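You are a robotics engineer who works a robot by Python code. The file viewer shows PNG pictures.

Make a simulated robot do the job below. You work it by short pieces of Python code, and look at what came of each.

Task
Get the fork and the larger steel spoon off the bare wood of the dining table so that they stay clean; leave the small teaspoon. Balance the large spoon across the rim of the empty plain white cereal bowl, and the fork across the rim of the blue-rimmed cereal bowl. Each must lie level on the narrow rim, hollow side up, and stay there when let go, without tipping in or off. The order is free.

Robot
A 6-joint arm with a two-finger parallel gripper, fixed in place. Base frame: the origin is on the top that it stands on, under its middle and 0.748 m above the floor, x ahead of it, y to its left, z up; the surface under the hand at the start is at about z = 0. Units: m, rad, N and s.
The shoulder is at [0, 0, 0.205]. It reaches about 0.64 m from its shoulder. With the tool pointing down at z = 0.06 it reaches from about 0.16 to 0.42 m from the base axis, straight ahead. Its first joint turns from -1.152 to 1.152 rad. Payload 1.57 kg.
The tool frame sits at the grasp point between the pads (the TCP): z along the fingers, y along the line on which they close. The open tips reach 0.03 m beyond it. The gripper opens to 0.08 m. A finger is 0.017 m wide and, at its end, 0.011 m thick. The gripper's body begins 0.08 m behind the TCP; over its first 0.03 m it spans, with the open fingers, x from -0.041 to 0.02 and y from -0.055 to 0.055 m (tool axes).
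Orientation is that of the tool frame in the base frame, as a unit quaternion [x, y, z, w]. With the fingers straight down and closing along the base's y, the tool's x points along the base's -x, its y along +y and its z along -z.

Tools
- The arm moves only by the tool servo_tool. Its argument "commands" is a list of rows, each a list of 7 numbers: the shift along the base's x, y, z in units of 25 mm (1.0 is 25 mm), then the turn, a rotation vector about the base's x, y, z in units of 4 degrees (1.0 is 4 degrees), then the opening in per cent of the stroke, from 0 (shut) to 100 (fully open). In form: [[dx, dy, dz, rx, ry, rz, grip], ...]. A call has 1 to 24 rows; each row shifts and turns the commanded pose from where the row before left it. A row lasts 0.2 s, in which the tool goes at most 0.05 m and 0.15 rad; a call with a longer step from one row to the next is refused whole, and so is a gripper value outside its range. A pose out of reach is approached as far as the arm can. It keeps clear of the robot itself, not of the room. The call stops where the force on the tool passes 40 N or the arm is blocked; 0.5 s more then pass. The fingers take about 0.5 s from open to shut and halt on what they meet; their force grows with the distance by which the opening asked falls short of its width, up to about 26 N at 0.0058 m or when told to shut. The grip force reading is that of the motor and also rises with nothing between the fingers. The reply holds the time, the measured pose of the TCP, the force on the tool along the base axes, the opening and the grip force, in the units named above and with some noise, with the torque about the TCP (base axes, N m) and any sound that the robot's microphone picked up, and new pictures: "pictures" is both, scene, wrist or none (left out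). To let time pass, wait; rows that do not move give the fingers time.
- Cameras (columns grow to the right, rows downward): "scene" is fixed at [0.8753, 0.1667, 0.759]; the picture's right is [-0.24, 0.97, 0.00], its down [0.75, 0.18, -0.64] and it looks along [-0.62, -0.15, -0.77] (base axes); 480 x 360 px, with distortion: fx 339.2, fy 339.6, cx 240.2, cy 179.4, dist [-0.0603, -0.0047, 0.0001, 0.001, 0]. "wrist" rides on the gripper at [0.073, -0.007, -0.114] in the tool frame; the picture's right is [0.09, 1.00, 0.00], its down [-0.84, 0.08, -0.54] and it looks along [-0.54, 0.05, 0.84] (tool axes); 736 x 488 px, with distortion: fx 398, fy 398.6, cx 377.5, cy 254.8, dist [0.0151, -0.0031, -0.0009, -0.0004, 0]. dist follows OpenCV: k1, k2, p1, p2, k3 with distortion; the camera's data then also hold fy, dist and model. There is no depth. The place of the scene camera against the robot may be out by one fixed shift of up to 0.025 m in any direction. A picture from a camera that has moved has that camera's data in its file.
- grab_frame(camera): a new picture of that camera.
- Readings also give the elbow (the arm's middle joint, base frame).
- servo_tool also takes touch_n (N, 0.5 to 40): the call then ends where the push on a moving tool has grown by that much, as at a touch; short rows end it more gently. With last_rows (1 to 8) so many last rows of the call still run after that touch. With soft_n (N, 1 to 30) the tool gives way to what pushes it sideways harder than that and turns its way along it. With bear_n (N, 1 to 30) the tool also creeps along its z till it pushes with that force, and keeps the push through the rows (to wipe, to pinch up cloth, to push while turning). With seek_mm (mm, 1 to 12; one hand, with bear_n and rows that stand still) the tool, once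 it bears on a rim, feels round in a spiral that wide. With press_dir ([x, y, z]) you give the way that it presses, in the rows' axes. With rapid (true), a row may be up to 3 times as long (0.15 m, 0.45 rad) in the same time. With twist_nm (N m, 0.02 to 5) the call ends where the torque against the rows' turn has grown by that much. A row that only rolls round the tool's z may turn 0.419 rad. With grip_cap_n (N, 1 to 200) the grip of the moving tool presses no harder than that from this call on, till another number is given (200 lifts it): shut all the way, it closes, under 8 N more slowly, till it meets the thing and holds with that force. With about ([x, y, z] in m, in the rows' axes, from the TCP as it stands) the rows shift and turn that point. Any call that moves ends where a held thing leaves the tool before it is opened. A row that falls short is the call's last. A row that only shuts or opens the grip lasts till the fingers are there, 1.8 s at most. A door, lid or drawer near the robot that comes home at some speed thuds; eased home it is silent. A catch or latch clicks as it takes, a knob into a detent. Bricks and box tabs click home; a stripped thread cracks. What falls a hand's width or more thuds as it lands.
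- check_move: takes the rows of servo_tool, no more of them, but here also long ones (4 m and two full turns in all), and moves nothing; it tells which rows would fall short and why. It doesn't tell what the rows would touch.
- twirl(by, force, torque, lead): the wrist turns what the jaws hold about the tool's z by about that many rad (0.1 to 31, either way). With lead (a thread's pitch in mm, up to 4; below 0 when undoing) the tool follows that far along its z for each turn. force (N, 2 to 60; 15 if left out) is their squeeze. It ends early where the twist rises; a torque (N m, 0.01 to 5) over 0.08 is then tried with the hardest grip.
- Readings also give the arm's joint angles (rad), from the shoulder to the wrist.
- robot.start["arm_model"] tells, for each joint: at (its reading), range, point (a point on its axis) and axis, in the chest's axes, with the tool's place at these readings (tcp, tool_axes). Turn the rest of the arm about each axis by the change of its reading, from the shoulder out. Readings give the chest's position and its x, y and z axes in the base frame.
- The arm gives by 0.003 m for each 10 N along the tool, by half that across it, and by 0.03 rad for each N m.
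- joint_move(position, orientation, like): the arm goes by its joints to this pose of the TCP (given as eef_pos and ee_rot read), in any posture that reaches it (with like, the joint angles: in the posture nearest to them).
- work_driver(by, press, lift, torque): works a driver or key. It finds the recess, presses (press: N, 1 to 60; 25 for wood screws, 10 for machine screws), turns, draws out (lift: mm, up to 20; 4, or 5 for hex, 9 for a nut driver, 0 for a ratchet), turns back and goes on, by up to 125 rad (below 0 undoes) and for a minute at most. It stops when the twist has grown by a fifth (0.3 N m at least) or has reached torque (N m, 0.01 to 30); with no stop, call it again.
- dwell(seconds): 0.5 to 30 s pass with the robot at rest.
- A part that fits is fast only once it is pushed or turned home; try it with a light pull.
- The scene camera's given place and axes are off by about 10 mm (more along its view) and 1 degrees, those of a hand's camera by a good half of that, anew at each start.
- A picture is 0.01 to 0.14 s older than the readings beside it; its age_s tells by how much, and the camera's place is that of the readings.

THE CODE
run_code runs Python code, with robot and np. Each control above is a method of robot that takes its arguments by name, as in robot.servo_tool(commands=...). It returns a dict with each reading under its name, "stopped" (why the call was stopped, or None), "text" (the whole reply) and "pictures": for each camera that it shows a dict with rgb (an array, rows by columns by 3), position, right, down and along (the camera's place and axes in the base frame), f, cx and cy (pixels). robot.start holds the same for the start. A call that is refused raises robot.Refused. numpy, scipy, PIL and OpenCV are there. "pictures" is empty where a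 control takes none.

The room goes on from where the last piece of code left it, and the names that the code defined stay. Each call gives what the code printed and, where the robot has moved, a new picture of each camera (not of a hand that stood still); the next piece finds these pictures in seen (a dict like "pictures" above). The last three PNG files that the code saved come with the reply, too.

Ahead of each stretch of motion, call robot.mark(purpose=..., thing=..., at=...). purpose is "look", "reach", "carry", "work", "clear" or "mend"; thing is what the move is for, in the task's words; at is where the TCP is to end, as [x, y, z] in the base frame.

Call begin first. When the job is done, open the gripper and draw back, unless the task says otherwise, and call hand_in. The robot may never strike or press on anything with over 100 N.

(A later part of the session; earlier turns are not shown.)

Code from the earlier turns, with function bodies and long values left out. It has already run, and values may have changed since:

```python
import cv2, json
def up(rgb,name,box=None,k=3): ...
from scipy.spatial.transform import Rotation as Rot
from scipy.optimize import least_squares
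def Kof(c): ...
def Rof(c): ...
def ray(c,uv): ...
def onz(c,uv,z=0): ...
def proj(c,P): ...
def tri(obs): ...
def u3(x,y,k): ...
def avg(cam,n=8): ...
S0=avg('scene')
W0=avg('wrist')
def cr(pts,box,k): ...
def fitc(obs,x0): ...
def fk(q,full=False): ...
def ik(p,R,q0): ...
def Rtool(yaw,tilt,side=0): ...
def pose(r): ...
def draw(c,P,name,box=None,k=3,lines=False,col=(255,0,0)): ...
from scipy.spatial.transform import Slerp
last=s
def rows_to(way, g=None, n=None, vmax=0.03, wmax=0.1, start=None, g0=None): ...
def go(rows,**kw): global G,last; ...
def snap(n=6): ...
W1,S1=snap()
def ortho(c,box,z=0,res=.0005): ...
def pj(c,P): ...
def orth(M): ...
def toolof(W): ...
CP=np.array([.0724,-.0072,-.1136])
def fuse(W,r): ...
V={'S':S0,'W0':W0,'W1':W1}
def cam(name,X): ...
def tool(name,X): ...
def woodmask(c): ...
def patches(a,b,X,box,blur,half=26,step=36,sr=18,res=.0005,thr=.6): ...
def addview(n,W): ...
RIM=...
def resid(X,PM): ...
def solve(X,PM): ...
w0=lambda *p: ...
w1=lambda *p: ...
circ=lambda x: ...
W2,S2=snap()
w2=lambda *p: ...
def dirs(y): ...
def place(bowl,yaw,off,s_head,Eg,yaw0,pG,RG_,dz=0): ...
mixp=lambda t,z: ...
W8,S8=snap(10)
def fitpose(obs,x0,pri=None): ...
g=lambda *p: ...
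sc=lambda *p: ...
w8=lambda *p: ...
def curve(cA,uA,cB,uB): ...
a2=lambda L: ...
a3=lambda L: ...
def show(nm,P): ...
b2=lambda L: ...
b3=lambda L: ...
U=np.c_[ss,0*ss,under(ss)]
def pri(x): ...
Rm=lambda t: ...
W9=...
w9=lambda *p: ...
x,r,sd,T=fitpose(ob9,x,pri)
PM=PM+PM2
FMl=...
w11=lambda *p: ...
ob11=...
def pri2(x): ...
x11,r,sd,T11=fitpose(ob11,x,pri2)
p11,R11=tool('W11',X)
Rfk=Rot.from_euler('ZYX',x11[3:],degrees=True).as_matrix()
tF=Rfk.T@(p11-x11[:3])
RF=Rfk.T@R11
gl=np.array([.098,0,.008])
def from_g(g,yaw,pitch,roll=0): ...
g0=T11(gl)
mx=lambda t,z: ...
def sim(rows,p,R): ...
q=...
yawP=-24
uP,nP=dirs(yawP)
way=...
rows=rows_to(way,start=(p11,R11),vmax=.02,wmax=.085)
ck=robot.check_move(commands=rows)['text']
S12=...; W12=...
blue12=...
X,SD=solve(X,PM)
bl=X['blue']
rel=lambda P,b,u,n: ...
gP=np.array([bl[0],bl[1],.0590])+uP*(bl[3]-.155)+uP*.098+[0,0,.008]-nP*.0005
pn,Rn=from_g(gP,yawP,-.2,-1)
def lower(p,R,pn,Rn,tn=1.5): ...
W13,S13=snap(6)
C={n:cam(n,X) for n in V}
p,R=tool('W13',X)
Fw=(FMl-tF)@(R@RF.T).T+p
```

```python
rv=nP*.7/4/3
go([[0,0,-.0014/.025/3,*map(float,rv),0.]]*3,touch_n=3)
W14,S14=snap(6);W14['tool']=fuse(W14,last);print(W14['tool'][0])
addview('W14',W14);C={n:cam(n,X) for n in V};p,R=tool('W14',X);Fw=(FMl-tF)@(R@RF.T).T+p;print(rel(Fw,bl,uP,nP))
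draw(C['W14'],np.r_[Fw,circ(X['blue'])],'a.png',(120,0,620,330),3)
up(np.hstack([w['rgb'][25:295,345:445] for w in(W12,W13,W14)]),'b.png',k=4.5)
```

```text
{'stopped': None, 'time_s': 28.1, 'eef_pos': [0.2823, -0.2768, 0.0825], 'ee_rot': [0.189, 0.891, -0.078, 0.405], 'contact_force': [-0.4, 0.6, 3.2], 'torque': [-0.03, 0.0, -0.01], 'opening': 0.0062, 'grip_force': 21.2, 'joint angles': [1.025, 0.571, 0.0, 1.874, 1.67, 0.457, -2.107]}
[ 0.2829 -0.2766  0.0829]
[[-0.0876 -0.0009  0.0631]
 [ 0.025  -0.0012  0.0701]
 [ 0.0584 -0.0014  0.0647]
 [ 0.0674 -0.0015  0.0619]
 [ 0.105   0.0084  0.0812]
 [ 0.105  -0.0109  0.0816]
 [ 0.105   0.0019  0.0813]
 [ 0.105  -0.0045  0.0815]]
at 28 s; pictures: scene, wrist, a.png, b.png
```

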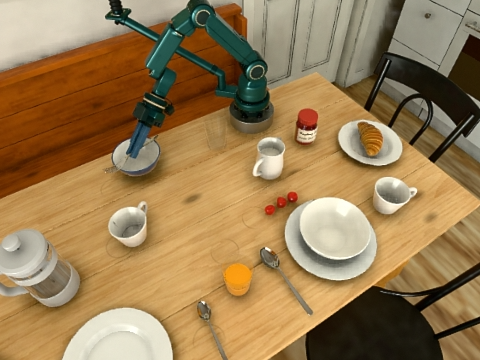

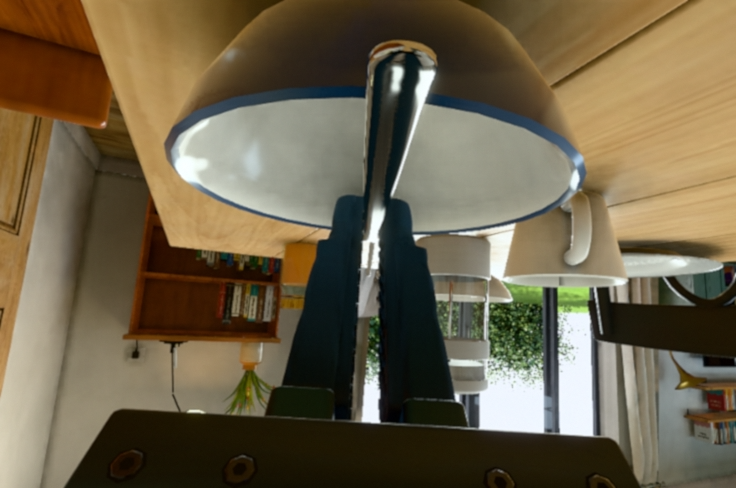

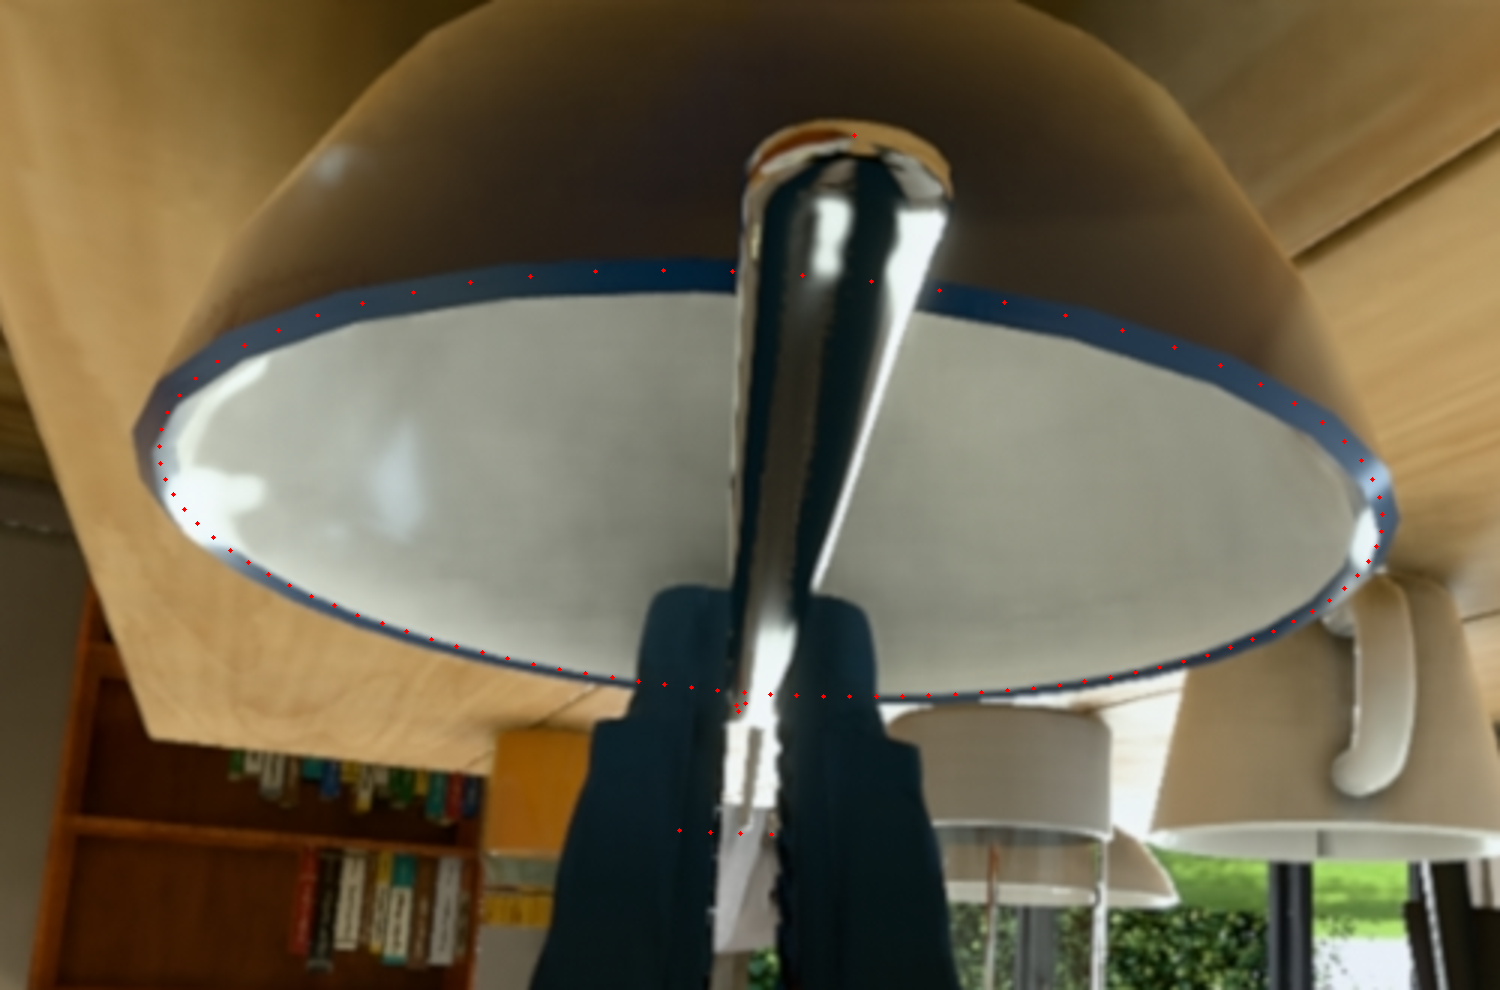

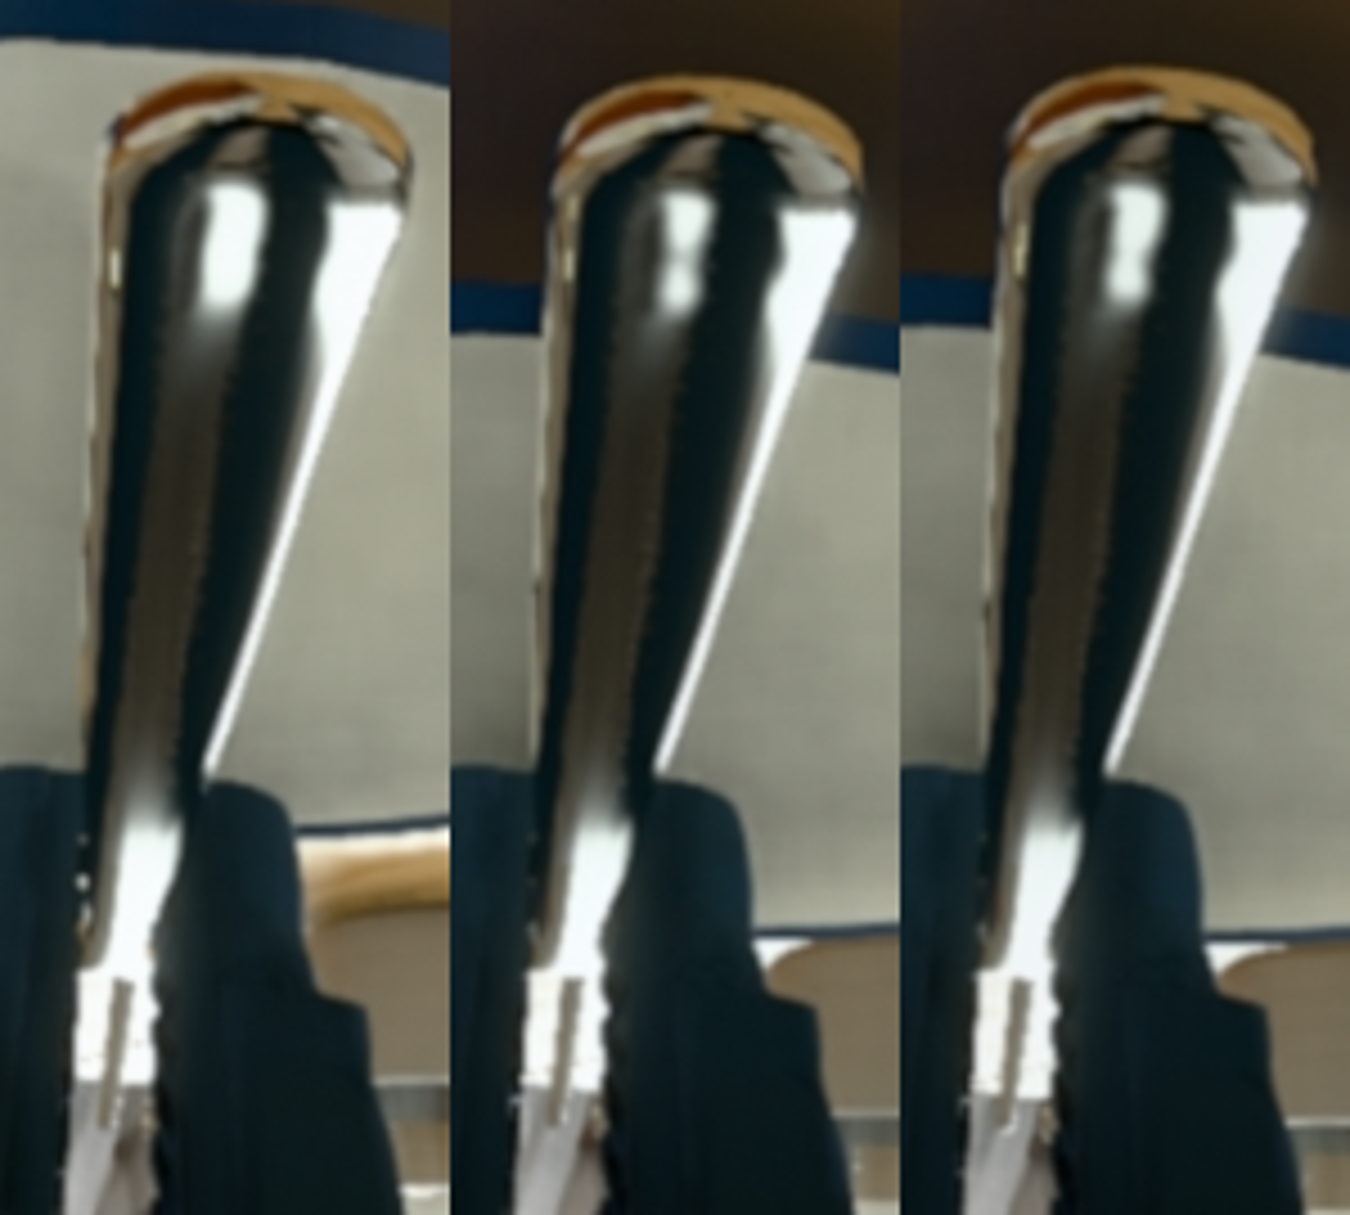

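```python
robot.mark(purpose='clear',thing='fork',at=[float(v) for v in W14['tool'][0]])
def track(ref,cur,box,m=40):
    a=cv2.cvtColor(ref,cv2.COLOR_RGB2GRAY);b=cv2.cvtColor(cur,cv2.COLOR_RGB2GRAY)
    x0,y0,x1,y1=box;X0=max(0,x0-m);Y0=max(0,y0-m)
    r=cv2.matchTemplate(b[Y0:y1+m,X0:x1+m],a[y0:y1,x0:x1],cv2.TM_CCOEFF_NORMED);_,mx_,_,l=cv2.minMaxLoc(r)
    return l[0]+X0-x0,l[1]+Y0-y0,round(mx_,2)
go([[0,0,.0008/.025,0,0,0,0.],[0,0,0,0,0,0,16.],[0,0,0,0,0,0,30.]],pictures='wrist')
fr=[last['pictures']['wrist']['rgb']];slid=False
for i in range(8):
    t=track(W14['rgb'],fr[-1],(360,30,445,85));print(t)
    if np.hypot(t[0],t[1])>28 or t[2]<.3:
        slid=True;robot.mark(purpose='mend',thing='fork',at=[float(v) for v in W14['tool'][0]]);go([[0,0,0,0,0,0,0.]],grip_cap_n=200);break
    fr.append(robot.grab_frame(camera='wrist')['pictures']['wrist']['rgb'])
print('slid',slid)
up(np.hstack([f[0:320,320:460] for f in (W14['rgb'],fr[0],fr[len(fr)//2],fr[-1])]),'a.png',k=3)
```

```text
{'stopped': None, 'time_s': 29.0, 'eef_pos': [0.2832, -0.275, 0.0821], 'ee_rot': [0.191, 0.892, -0.075, 0.403], 'contact_force': [-0.4, -0.2, 0.7], 'torque': [-0.03, 0.01, -0.01], 'opening': 0.0244, 'grip_force': 0.1, 'joint angles': [1.023, 0.572, 0.0, 1.873, 1.655, 0.457, -2.087]}
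(-3, 6, 0.56)
(-3, 6, 0.56)
(-3, 6, 0.56)
(-3, 6, 0.56)
(-3, 6, 0.56)
(-3, 6, 0.56)
(-3, 6, 0.56)
(-3, 6, 0.56)
slid False
at 29 s; pictures: scene, wrist, a.png
```

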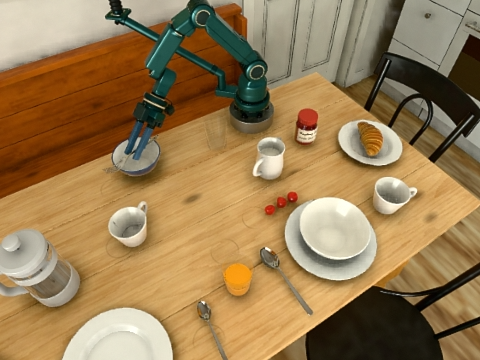

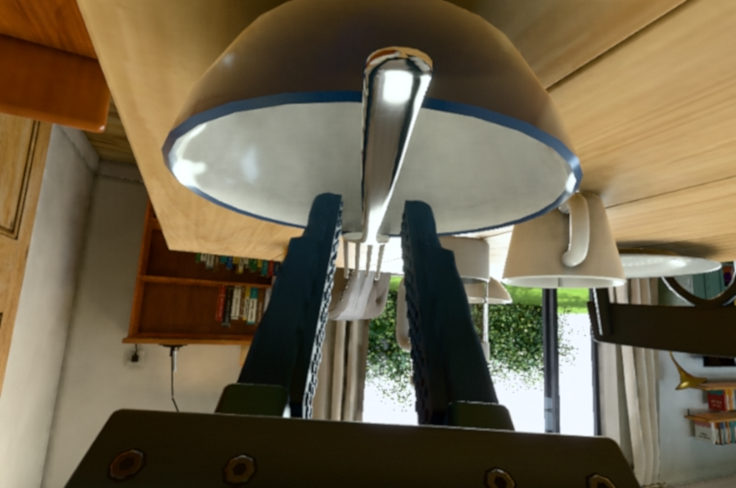

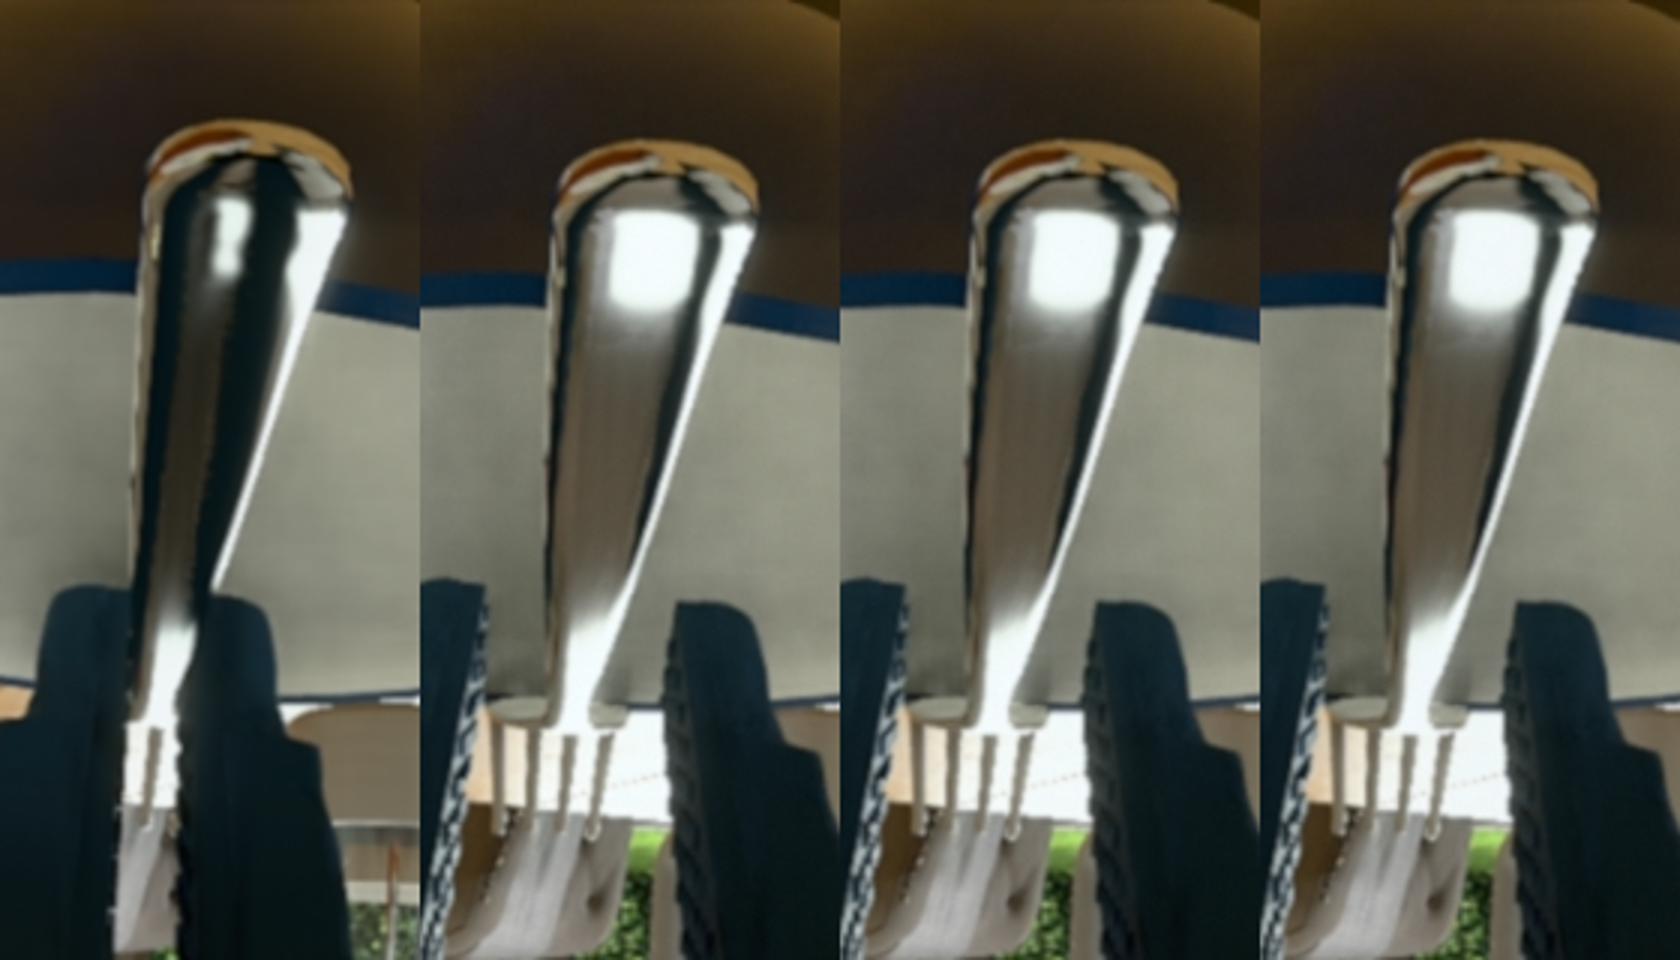

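```python
W15,S15=snap(6);W15['tool']=fuse(W15,last)
print(track(fr[-1],W15['rgb'],(360,30,445,95)))
up(W1['rgb'],'a.png',(500,275,590,375),11)
up(W2['rgb'],'b.png',(510,330,610,420),11)
up(W0['rgb'],'c.png',(560,300,660,400),11)
```

```text
(0, 0, 1.0)
at 29 s; pictures: a.png, b.png, c.png
```

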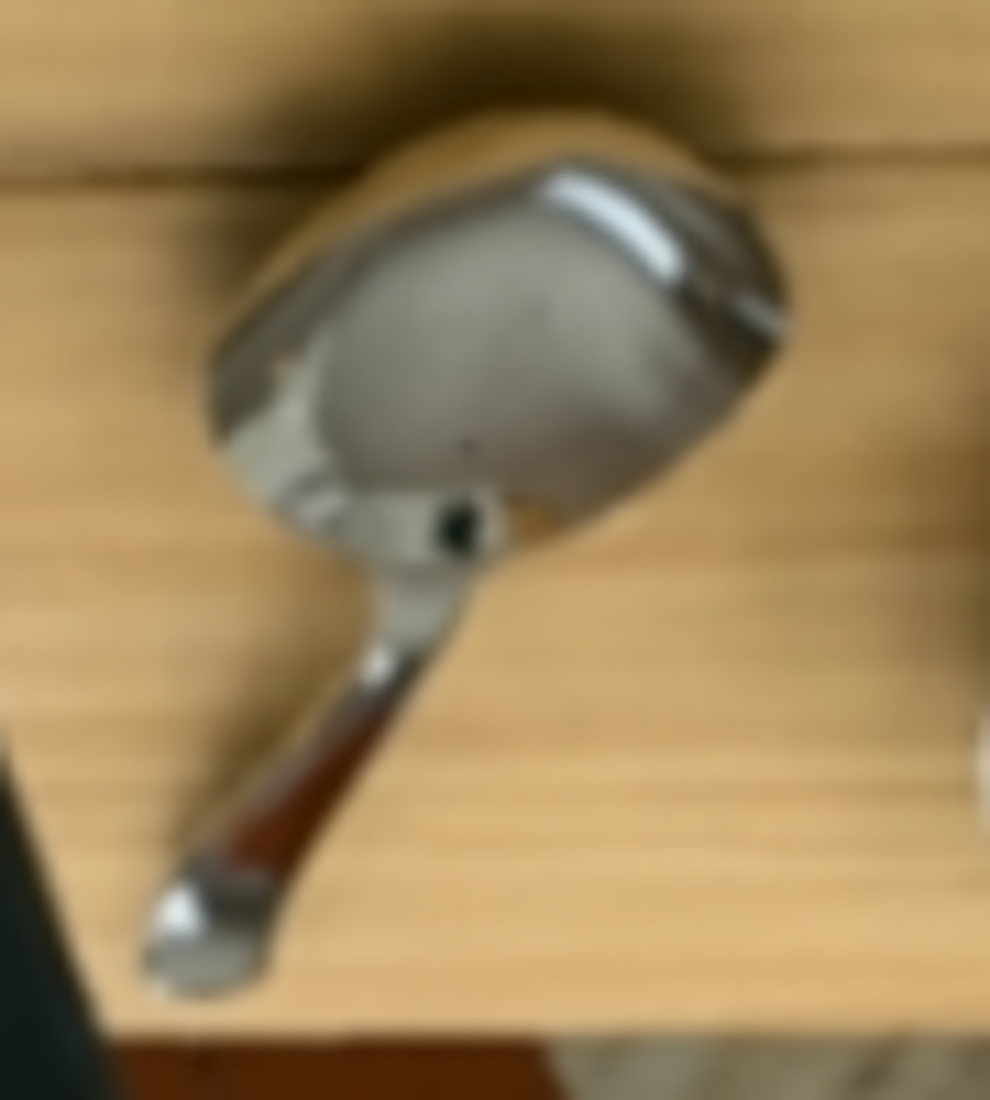

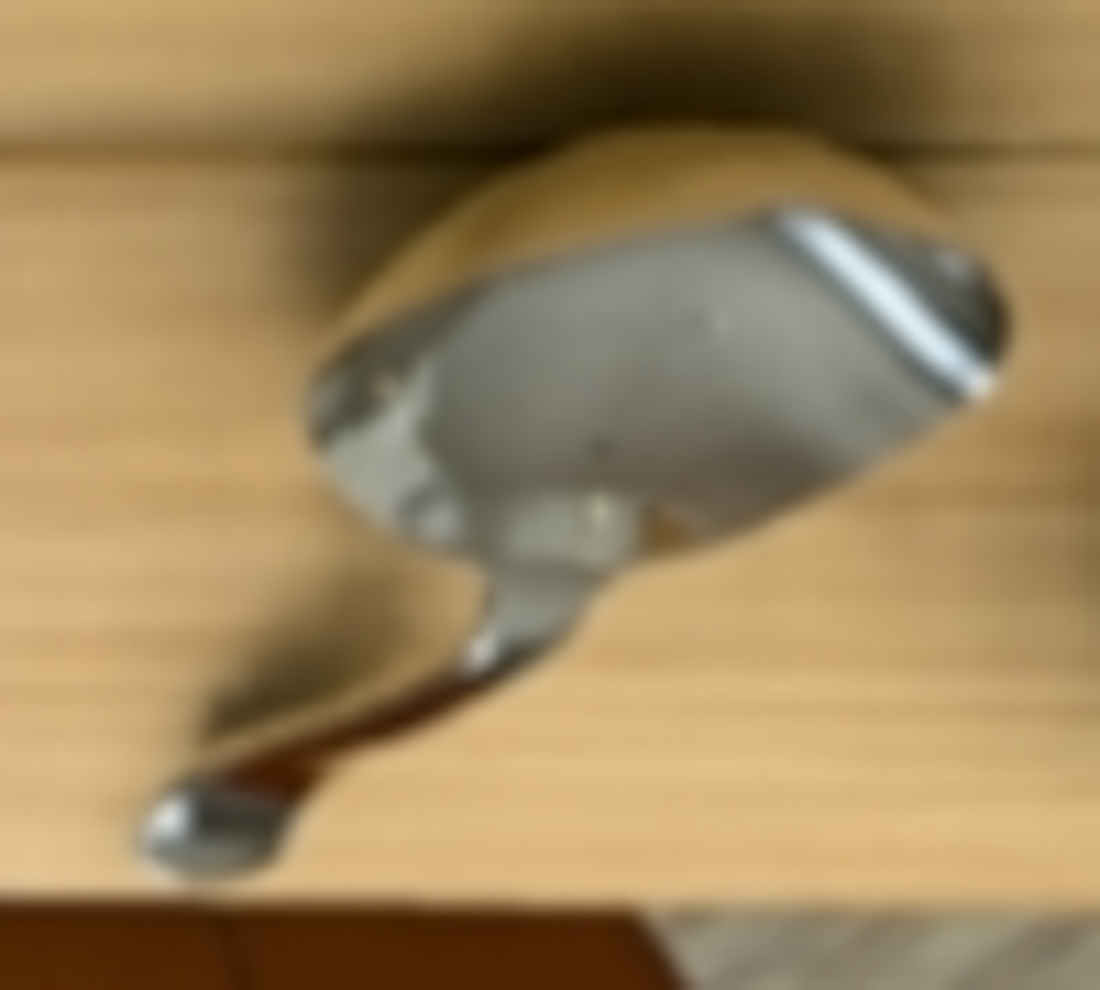

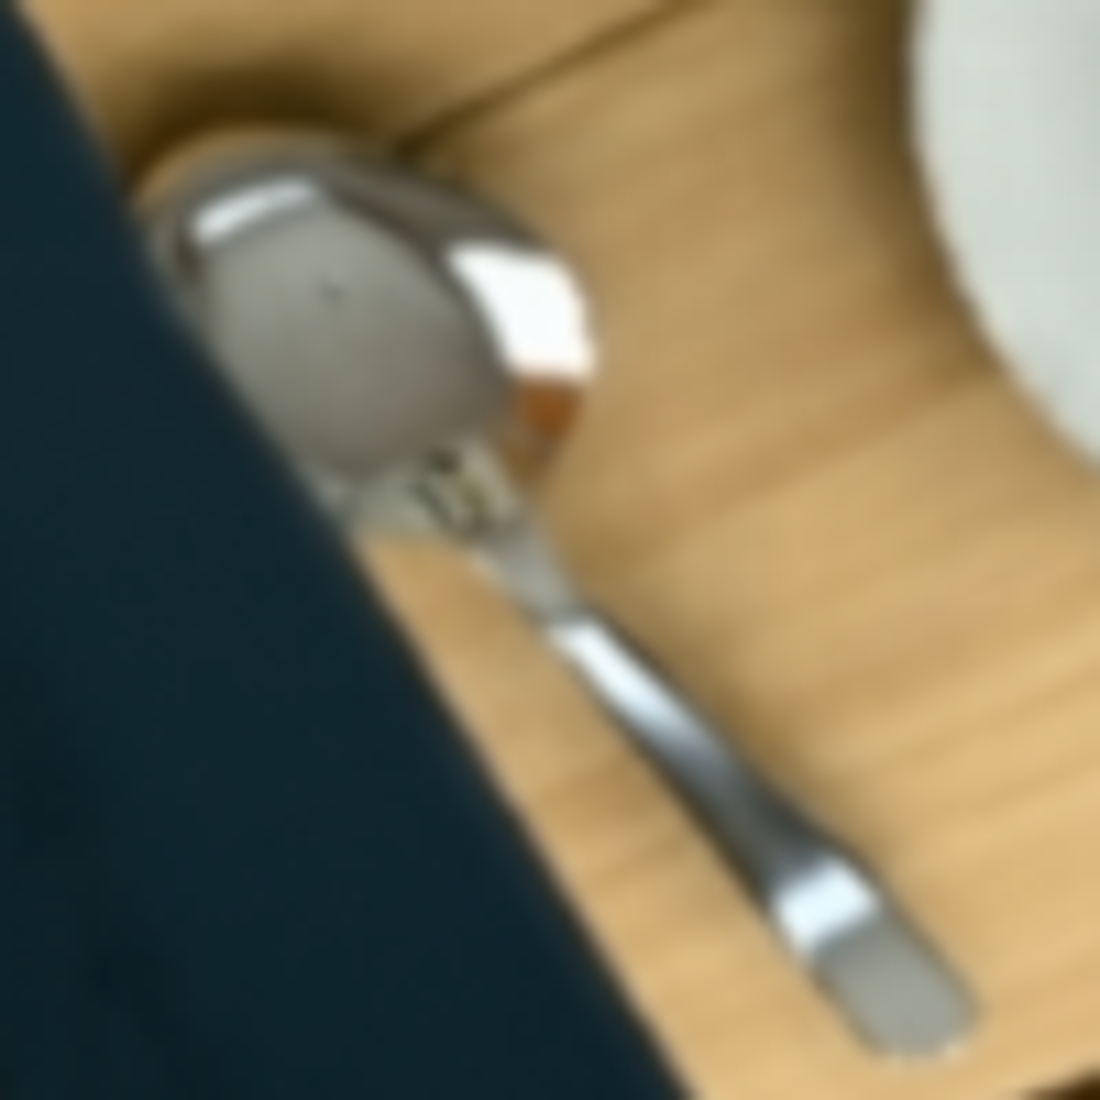

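```python
Sm=dict(S0);Sm['rgb']=np.mean([k['rgb'].astype(float) for k in(S8,S12,S13,S14,S15)],0).round().astype(np.uint8)
up(Sm['rgb'],'a.png',(250,240,330,320),13)
up(W9['rgb'],'b.png',(570,325,736,488),7)
up(W2['rgb'],'c.png',(600,340,736,488),7)
```

```text
at 29 s; pictures: a.png, b.png, c.png
```

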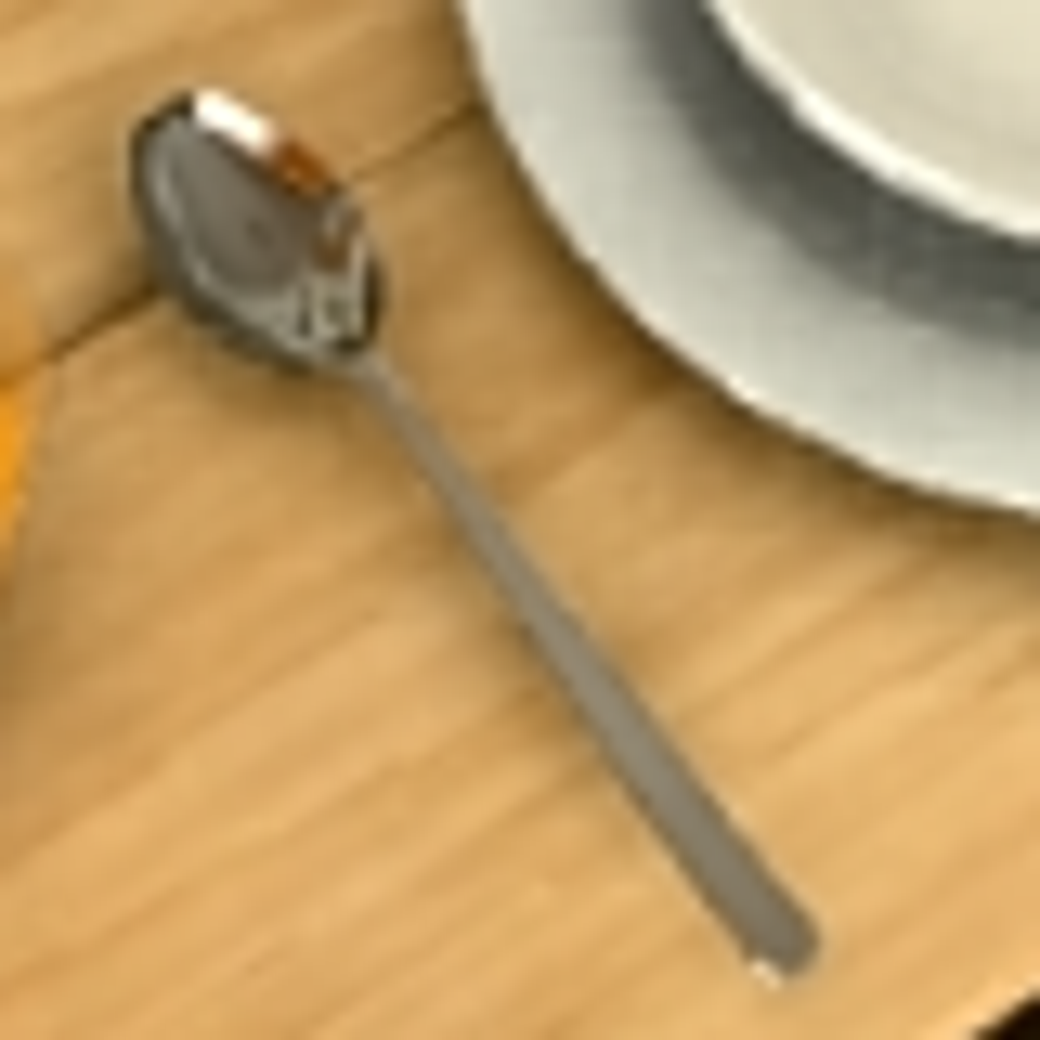

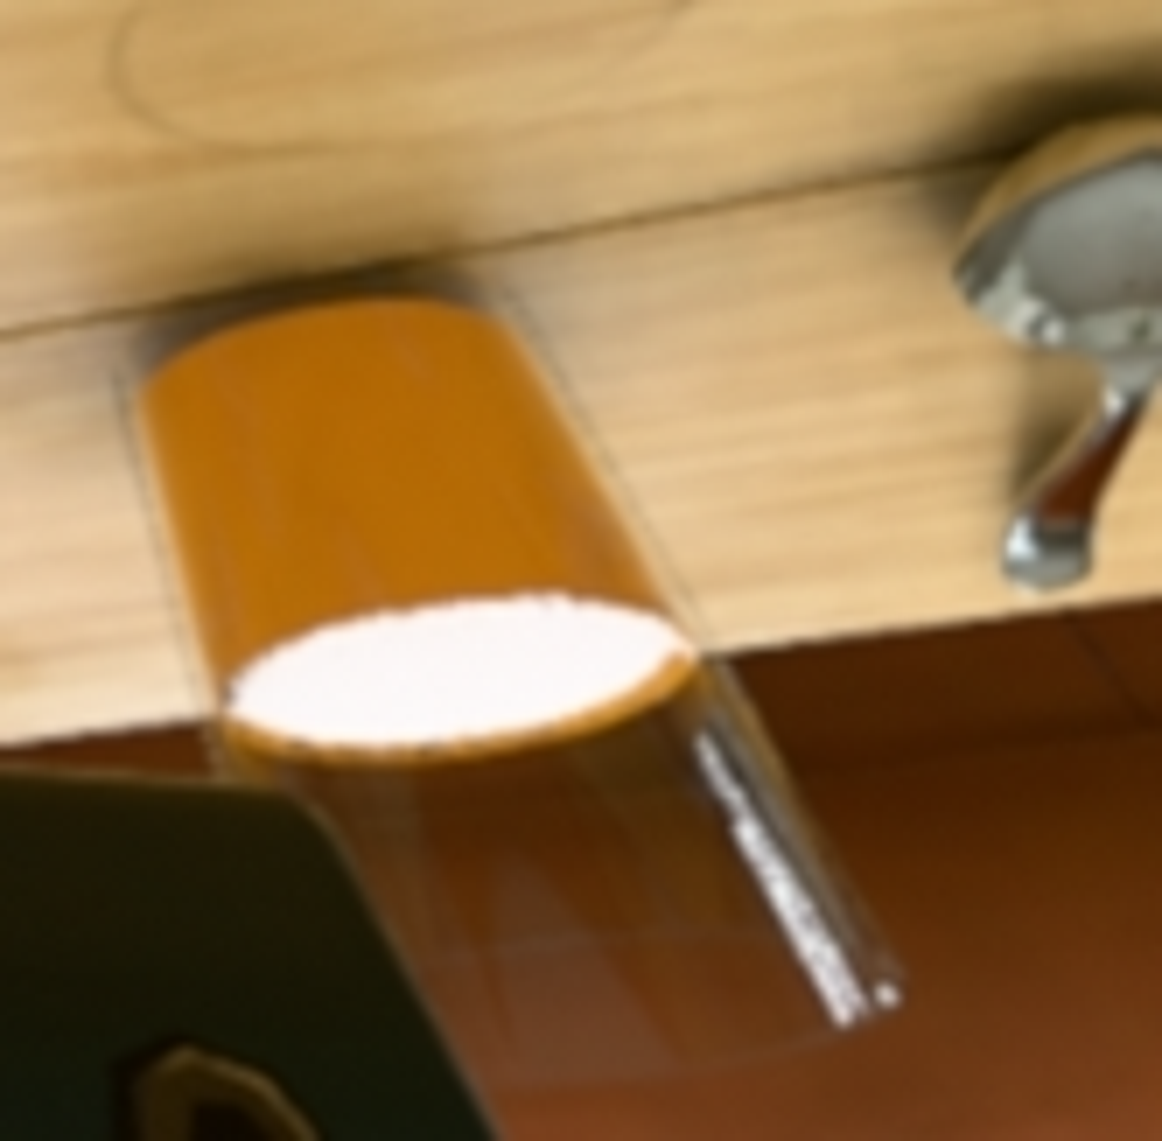

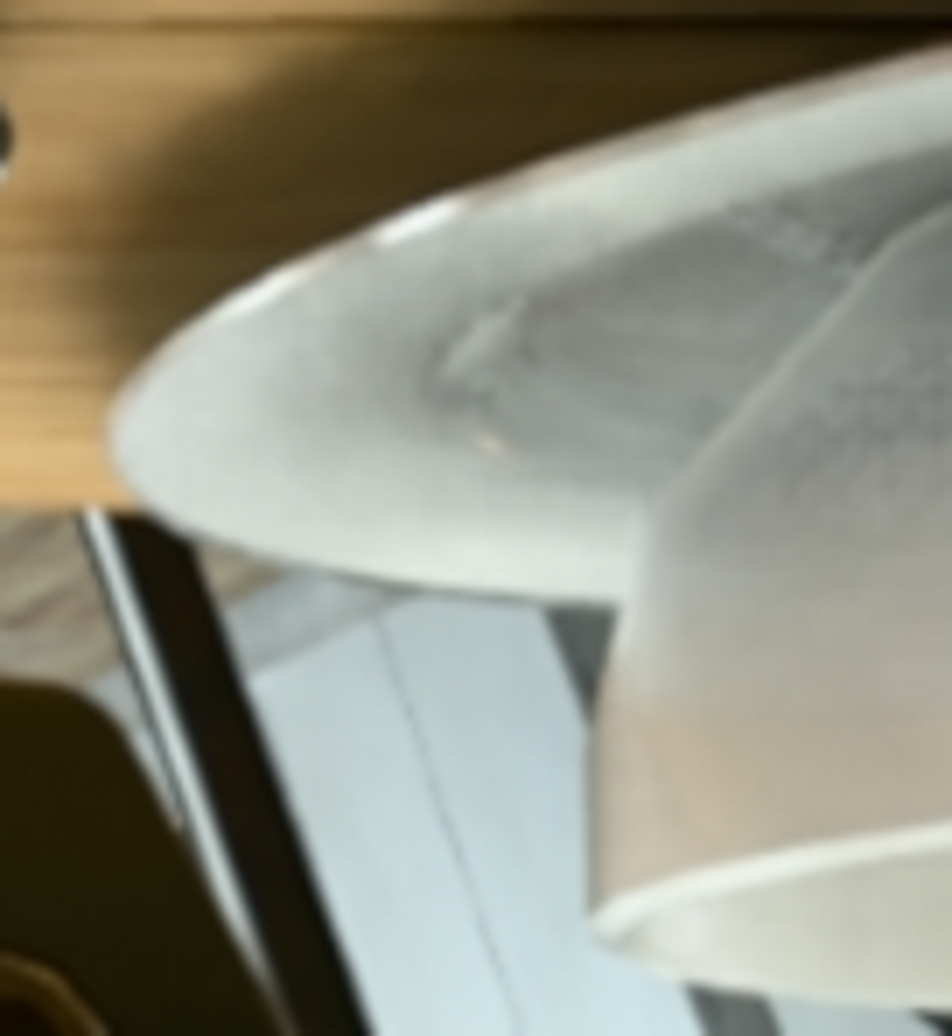

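```python
C={n:cam(n,X) for n in V}
cS=lambda L:cr(L,(250,240),13);c1=lambda L:cr(L,(500,275),11);c2=lambda L:cr(L,(510,330),11);c0=lambda L:cr(L,(560,300),11);c9=lambda L:cr(L,(570,325),7)
hS=cS([(345,350),(400,420),(470,520),(540,617),(610,715),(690,830),(750,915),(800,975)])
h1=c1([(425,570),(412,630),(375,700),(325,765),(270,830),(225,895),(205,950),(200,998)])
h2=c2([(550,570),(530,620),(490,665),(410,712),(320,750),(240,795),(215,840),(205,882)])
h0=c0([(495,535),(545,600),(620,680),(700,762),(780,852),(850,940),(905,1005),(940,1052)])
Pj=tri([(C['S'],hS[0]),(C['W1'],h1[0]),(C['W2'],h2[0]),(C['W0'],h0[0])]);Pe=tri([(C['S'],hS[-1]),(C['W1'],h1[-1]),(C['W2'],h2[-1]),(C['W0'],h0[-1])]);print(Pj,Pe)
us=(Pe[0]-Pj[0])*[1,1,0];us/=np.linalg.norm(us);ns=np.array([-us[1],us[0],0]);print('yaw',np.degrees(np.arctan2(us[1],us[0])))
J0=Pj[0]*[1,1,0]
def show2(nm,P): print(nm);print(np.round(np.c_[(P[:,:3]-J0)@us*1000,(P[:,:3]-J0)@ns*1000,(P[:,2]-X['zt'][0])*1000],1).T)
for nm,h in(('W1',h1),('W2',h2),('W0',h0)): show2(nm,curve(C[nm],h,C['S'],hS))
# head: egg-shaped rim in a tilted plane
rS=cS([(160,103),(130,150),(135,220),(180,290),(240,335),(300,355),(378,325),(378,260),(340,190),(275,125),(210,90)])
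r1=c1([(600,152),(520,168),(420,200),(320,255),(235,325),(208,390),(235,475),(320,545),(520,555),(620,505),(720,425),(790,320),(760,230),(690,177)])
r2=c2([(790,200),(700,215),(580,245),(460,285),(350,345),(305,410),(350,495),(440,555),(660,562),(780,520),(900,455),(1010,340),(975,260),(880,218)])
r0=c0([(170,200),(240,148),(320,138),(420,165),(520,225),(585,310),(585,410),(540,490),(400,542)])
def egg(x,t):
    u,n=dirs(x[2]);a=x[3]*np.cos(t);b=x[4]*np.sin(t)*(1+x[5]*np.cos(t))
    return np.array([x[0],x[1],x[6]])+a[:,None]*(u+[0,0,x[7]])+b[:,None]*(n+[0,0,x[8]])
def pdist(uv,Q):
    A=Q[:-1];D=Q[1:]-A;t=np.clip(((uv[:,None]-A)*D).sum(2)/(D*D).sum(1),0,1);E=uv[:,None]-A-t[...,None]*D;d=np.linalg.norm(E,axis=2);i=d.argmin(1);k=np.arange(len(uv))
    return d[k,i]*np.sign(D[i,0]*E[k,i,1]-D[i,1]*E[k,i,0])
tt=np.linspace(0,2*np.pi,200)
EO=[('S',rS),('W1',r1),('W2',r2),('W0',r0)]
o=least_squares(lambda x:np.concatenate([pdist(uv,pj(C[n],egg(x,tt))) for n,uv in EO]),[.488,.147,46,.029,.019,.1,.012,0,0],x_scale=[.001,.001,1,.001,.001,.05,.001,.02,.02]);eg=o.x;print(eg,np.std(o.fun))
show2('egg',egg(eg,np.array([np.pi,np.pi/2,-np.pi/2,0])))
gl_=tri([(C['W9'],c9([(460,675)])),(C['S'],cr([(232,490)],(215,225),10))]);print('juice top',gl_,(gl_[0]-J0)@us,(gl_[0]-J0)@ns)
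d=ray(C['W9'],c9([(640,1005)]))[0];o_=C['W9']['position'];t=np.linalg.norm((gl_[0]-o_)[:2])/np.linalg.norm(d[:2]);print('glass top',o_+d*t)
```

```text
(array([0.5143, 0.1718, 0.0155]), [0.0005, 0.0003, 0.0008, 0.0012]) (array([0.6019, 0.2667, 0.0022]), [0.001, 0.0004, 0.0006, 0.0])
yaw 47.299324728338384
W1
[[  0.9   3.9  22.1  44.5  76.4 100.6 108.4 106.2]
 [  0.   -1.2  -0.8  -0.9  -0.1  -0.6  -2.   -3.7]
 [ 15.4  19.1  17.   13.1   6.1   2.9   5.5  11.1]]
W2
[[ -2.6   3.7  16.   39.   71.6 102.4 110.6 112.3]
 [ -0.4  -0.6  -0.5  -0.8  -0.2  -0.6  -1.7  -2.8]
 [ 16.1  17.5  16.9  13.5   7.2   2.5   4.2   7.4]]
W0
[[  2.7  13.9  35.9  59.8  85.4 109.3 125.  131.3]
 [  0.1  -0.2   0.    0.5   0.5  -0.1  -0.   -0.2]
 [ 15.4  16.   11.6   6.9   2.6  -0.6  -1.1   1.5]]
[ 0.4948  0.1512 52.9623  0.0301  0.0196 -0.0894  0.0135  0.015  -0.0447] 0.5948335742061494
egg
[[-58.3 -30.3 -26.4   1.7]
 [ -2.7  19.9 -19.2   3.3]
 [ 13.6  13.2  15.   14.5]]
juice top (array([0.5683, 0.0907, 0.0528]), [0.0011, 0.0011]) -0.022934754130851928 -0.09469045712813423
glass top [0.5654 0.0932 0.0951]
at 29 s; pictures: none, as the robot has not moved
```

```python
yawS=47.3;Rs_=Rtool(yawS,48)
gS=J0+us*.020-ns*.0004+[0,0,.0147];pgS=gS-.020*Rs_[:,2];hov=pgS-.035*Rs_[:,2]+[0,0,.022]
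p,R=W15['tool']
sl=Slerp([0,1],Rot.from_matrix([R,Rs_]));Rm=lambda t:sl(t).as_matrix()
a=p+[-.002,.001,.032]
way=[(a,R),(np.array([.305,-.25,.143]),Rm(.07)),(np.array([.412,-.075,.148]),Rm(.5)),(np.array([.478,.10,.112]),Rm(.92)),(hov,Rs_)]
rows=rows_to(way,g=38,start=(p,R),vmax=.034)
q=last['joint angles']
for pp,RR in sim(rows,p,R):
    q,e=ik(pp,RR,q);print(pp,pp+RR@CP,q.round(2),round(e,4))
print(ik(pgS,Rs_,q),max(np.linalg.norm(r[:3])*.025 for r in rows))
ck=robot.check_move(commands=rows)['text'];print(len(rows),ck)
if 'every row' in ck:
    robot.mark(purpose='reach',thing='large spoon',at=[float(v) for v in pgS])
    go(rows)
    W16,S16=snap(8);W16['tool']=fuse(W16,last);print(W16['tool'],hov)
    up(W16['rgb'],'a.png',k=2);up(W16['rgb'],'b.png',(300,20,460,250),6);up(S16['rgb'],'c.png',(95,115,175,195),13)
```

```text
[ 0.2825 -0.2759  0.0842] [ 0.1576 -0.2296  0.1054] [ 1.02  0.56  0.    1.87  1.64  0.45 -2.07] 0.0
[ 0.2816 -0.2758  0.092 ] [ 0.1567 -0.2295  0.1132] [ 1.01  0.53  0.    1.87  1.58  0.45 -1.99] 0.0
[ 0.281  -0.2754  0.1039] [ 0.1561 -0.2291  0.1251] [ 1.    0.49  0.    1.87  1.48  0.44 -1.88] 0.0
[ 0.2816 -0.2741  0.118 ] [ 0.1562 -0.229   0.1392] [ 0.98  0.44  0.    1.85  1.36  0.44 -1.74] 0.0
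[ 0.2926 -0.2632  0.1352] [ 0.1655 -0.2233  0.1564] [ 0.92  0.39  0.    1.83  1.22  0.45 -1.57] 0.0
[ 0.3086 -0.2455  0.1434] [ 0.1796 -0.2125  0.1646] [ 0.85  0.36  0.    1.82  1.16  0.44 -1.48] 0.0
[ 0.3252 -0.2237  0.1449] [ 0.1939 -0.2009  0.1661] [ 0.78  0.36  0.    1.82  1.14  0.46 -1.48] 0.0
[ 0.3427 -0.1983  0.1461] [ 0.21   -0.1863  0.1672] [ 0.7   0.37  0.    1.81  1.13  0.46 -1.46] 0.0
[ 0.3601 -0.1709  0.147 ] [ 0.2269 -0.1696  0.1681] [ 0.61  0.37  0.    1.79  1.11  0.46 -1.44] 0.0
[ 0.3771 -0.1421  0.1475] [ 0.2442 -0.1518  0.1687] [ 0.52  0.38  0.    1.77  1.09  0.46 -1.42] 0.0
[ 0.393  -0.113   0.1479] [ 0.2614 -0.1334  0.1691] [ 0.44  0.4   0.    1.74  1.07  0.46 -1.38] 0.0
[ 0.4076 -0.0842  0.148 ] [ 0.2781 -0.1153  0.1693] [ 0.35  0.43  0.    1.69  1.04  0.46 -1.35] 0.0
[ 0.4205 -0.0559  0.1474] [ 0.2941 -0.0978  0.1687] [ 0.28  0.46  0.    1.64  1.01  0.48 -1.33] 0.0
[ 0.4324 -0.0266  0.1444] [ 0.31   -0.0792  0.1659] [ 0.21  0.51  0.    1.58  0.99  0.5  -1.32] 0.0
[0.4434 0.0032 0.1394] [ 0.326  -0.0596  0.1609] [ 0.14  0.56  0.    1.51  0.97  0.52 -1.31] 0.0
[0.4539 0.033  0.1326] [ 0.3423 -0.0396  0.1543] [ 0.08  0.63  0.    1.43  0.95  0.54 -1.3 ] 0.0
[0.4641 0.0622 0.1245] [ 0.3592 -0.0198  0.1463] [ 0.02  0.71  0.    1.33  0.93  0.58 -1.29] 0.0
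[0.4739 0.0892 0.1158] [ 0.3761 -0.0012  0.1378] [-0.04  0.8   0.    1.2   0.9   0.62 -1.27] 0.0
[0.4822 0.1108 0.1072] [0.3894 0.0154 0.1293] [-0.08  0.88  0.    1.09  0.87  0.65 -1.24] 0.0
[0.4889 0.1276 0.0967] [0.3989 0.0296 0.1188] [-0.11  0.95  0.    1.01  0.85  0.65 -1.21] 0.0
[0.494  0.1402 0.0869] [0.4062 0.0402 0.109 ] [-0.14  1.01  0.    0.93  0.83  0.66 -1.19] 0.0
[0.4976 0.1491 0.0795] [0.4114 0.0477 0.1016] [-0.16  1.06  0.    0.86  0.82  0.67 -1.17] 0.0
[0.4997 0.1544 0.075 ] [0.4145 0.0521 0.0972] [-0.17  1.09  0.    0.82  0.81  0.68 -1.16] 0.0
[0.5004 0.1562 0.0735] [0.4156 0.0536 0.0957] [-0.17  1.1   0.    0.8   0.8   0.68 -1.15] 0.0
(array([-0.215 ,  1.3851,  0.    ,  0.4451,  0.7153,  0.7073, -1.0214]), np.float64(1.2160412625782773e-12)) 0.033351396220060815
24 every row is in reach
{'stopped': None, 'time_s': 34.2, 'eef_pos': [0.4999, 0.157, 0.0724], 'ee_rot': [-0.369, 0.837, 0.161, 0.372], 'contact_force': [-0.6, -0.2, 1.2], 'torque': [0.05, -0.02, 0.0], 'opening': 0.0304, 'grip_force': 0.0, 'joint angles': [-0.175, 1.101, 0.0, 0.806, 0.796, 0.675, -1.148]}
(array([0.5002, 0.157 , 0.0733]), array([[-0.4517, -0.7354,  0.5051],
       [-0.496 ,  0.6776,  0.543 ],
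       [-0.7416, -0.0053, -0.6708]])) [0.5004 0.1562 0.0735]
at 34 s; pictures: scene, wrist, a.png, b.png, c.png
```

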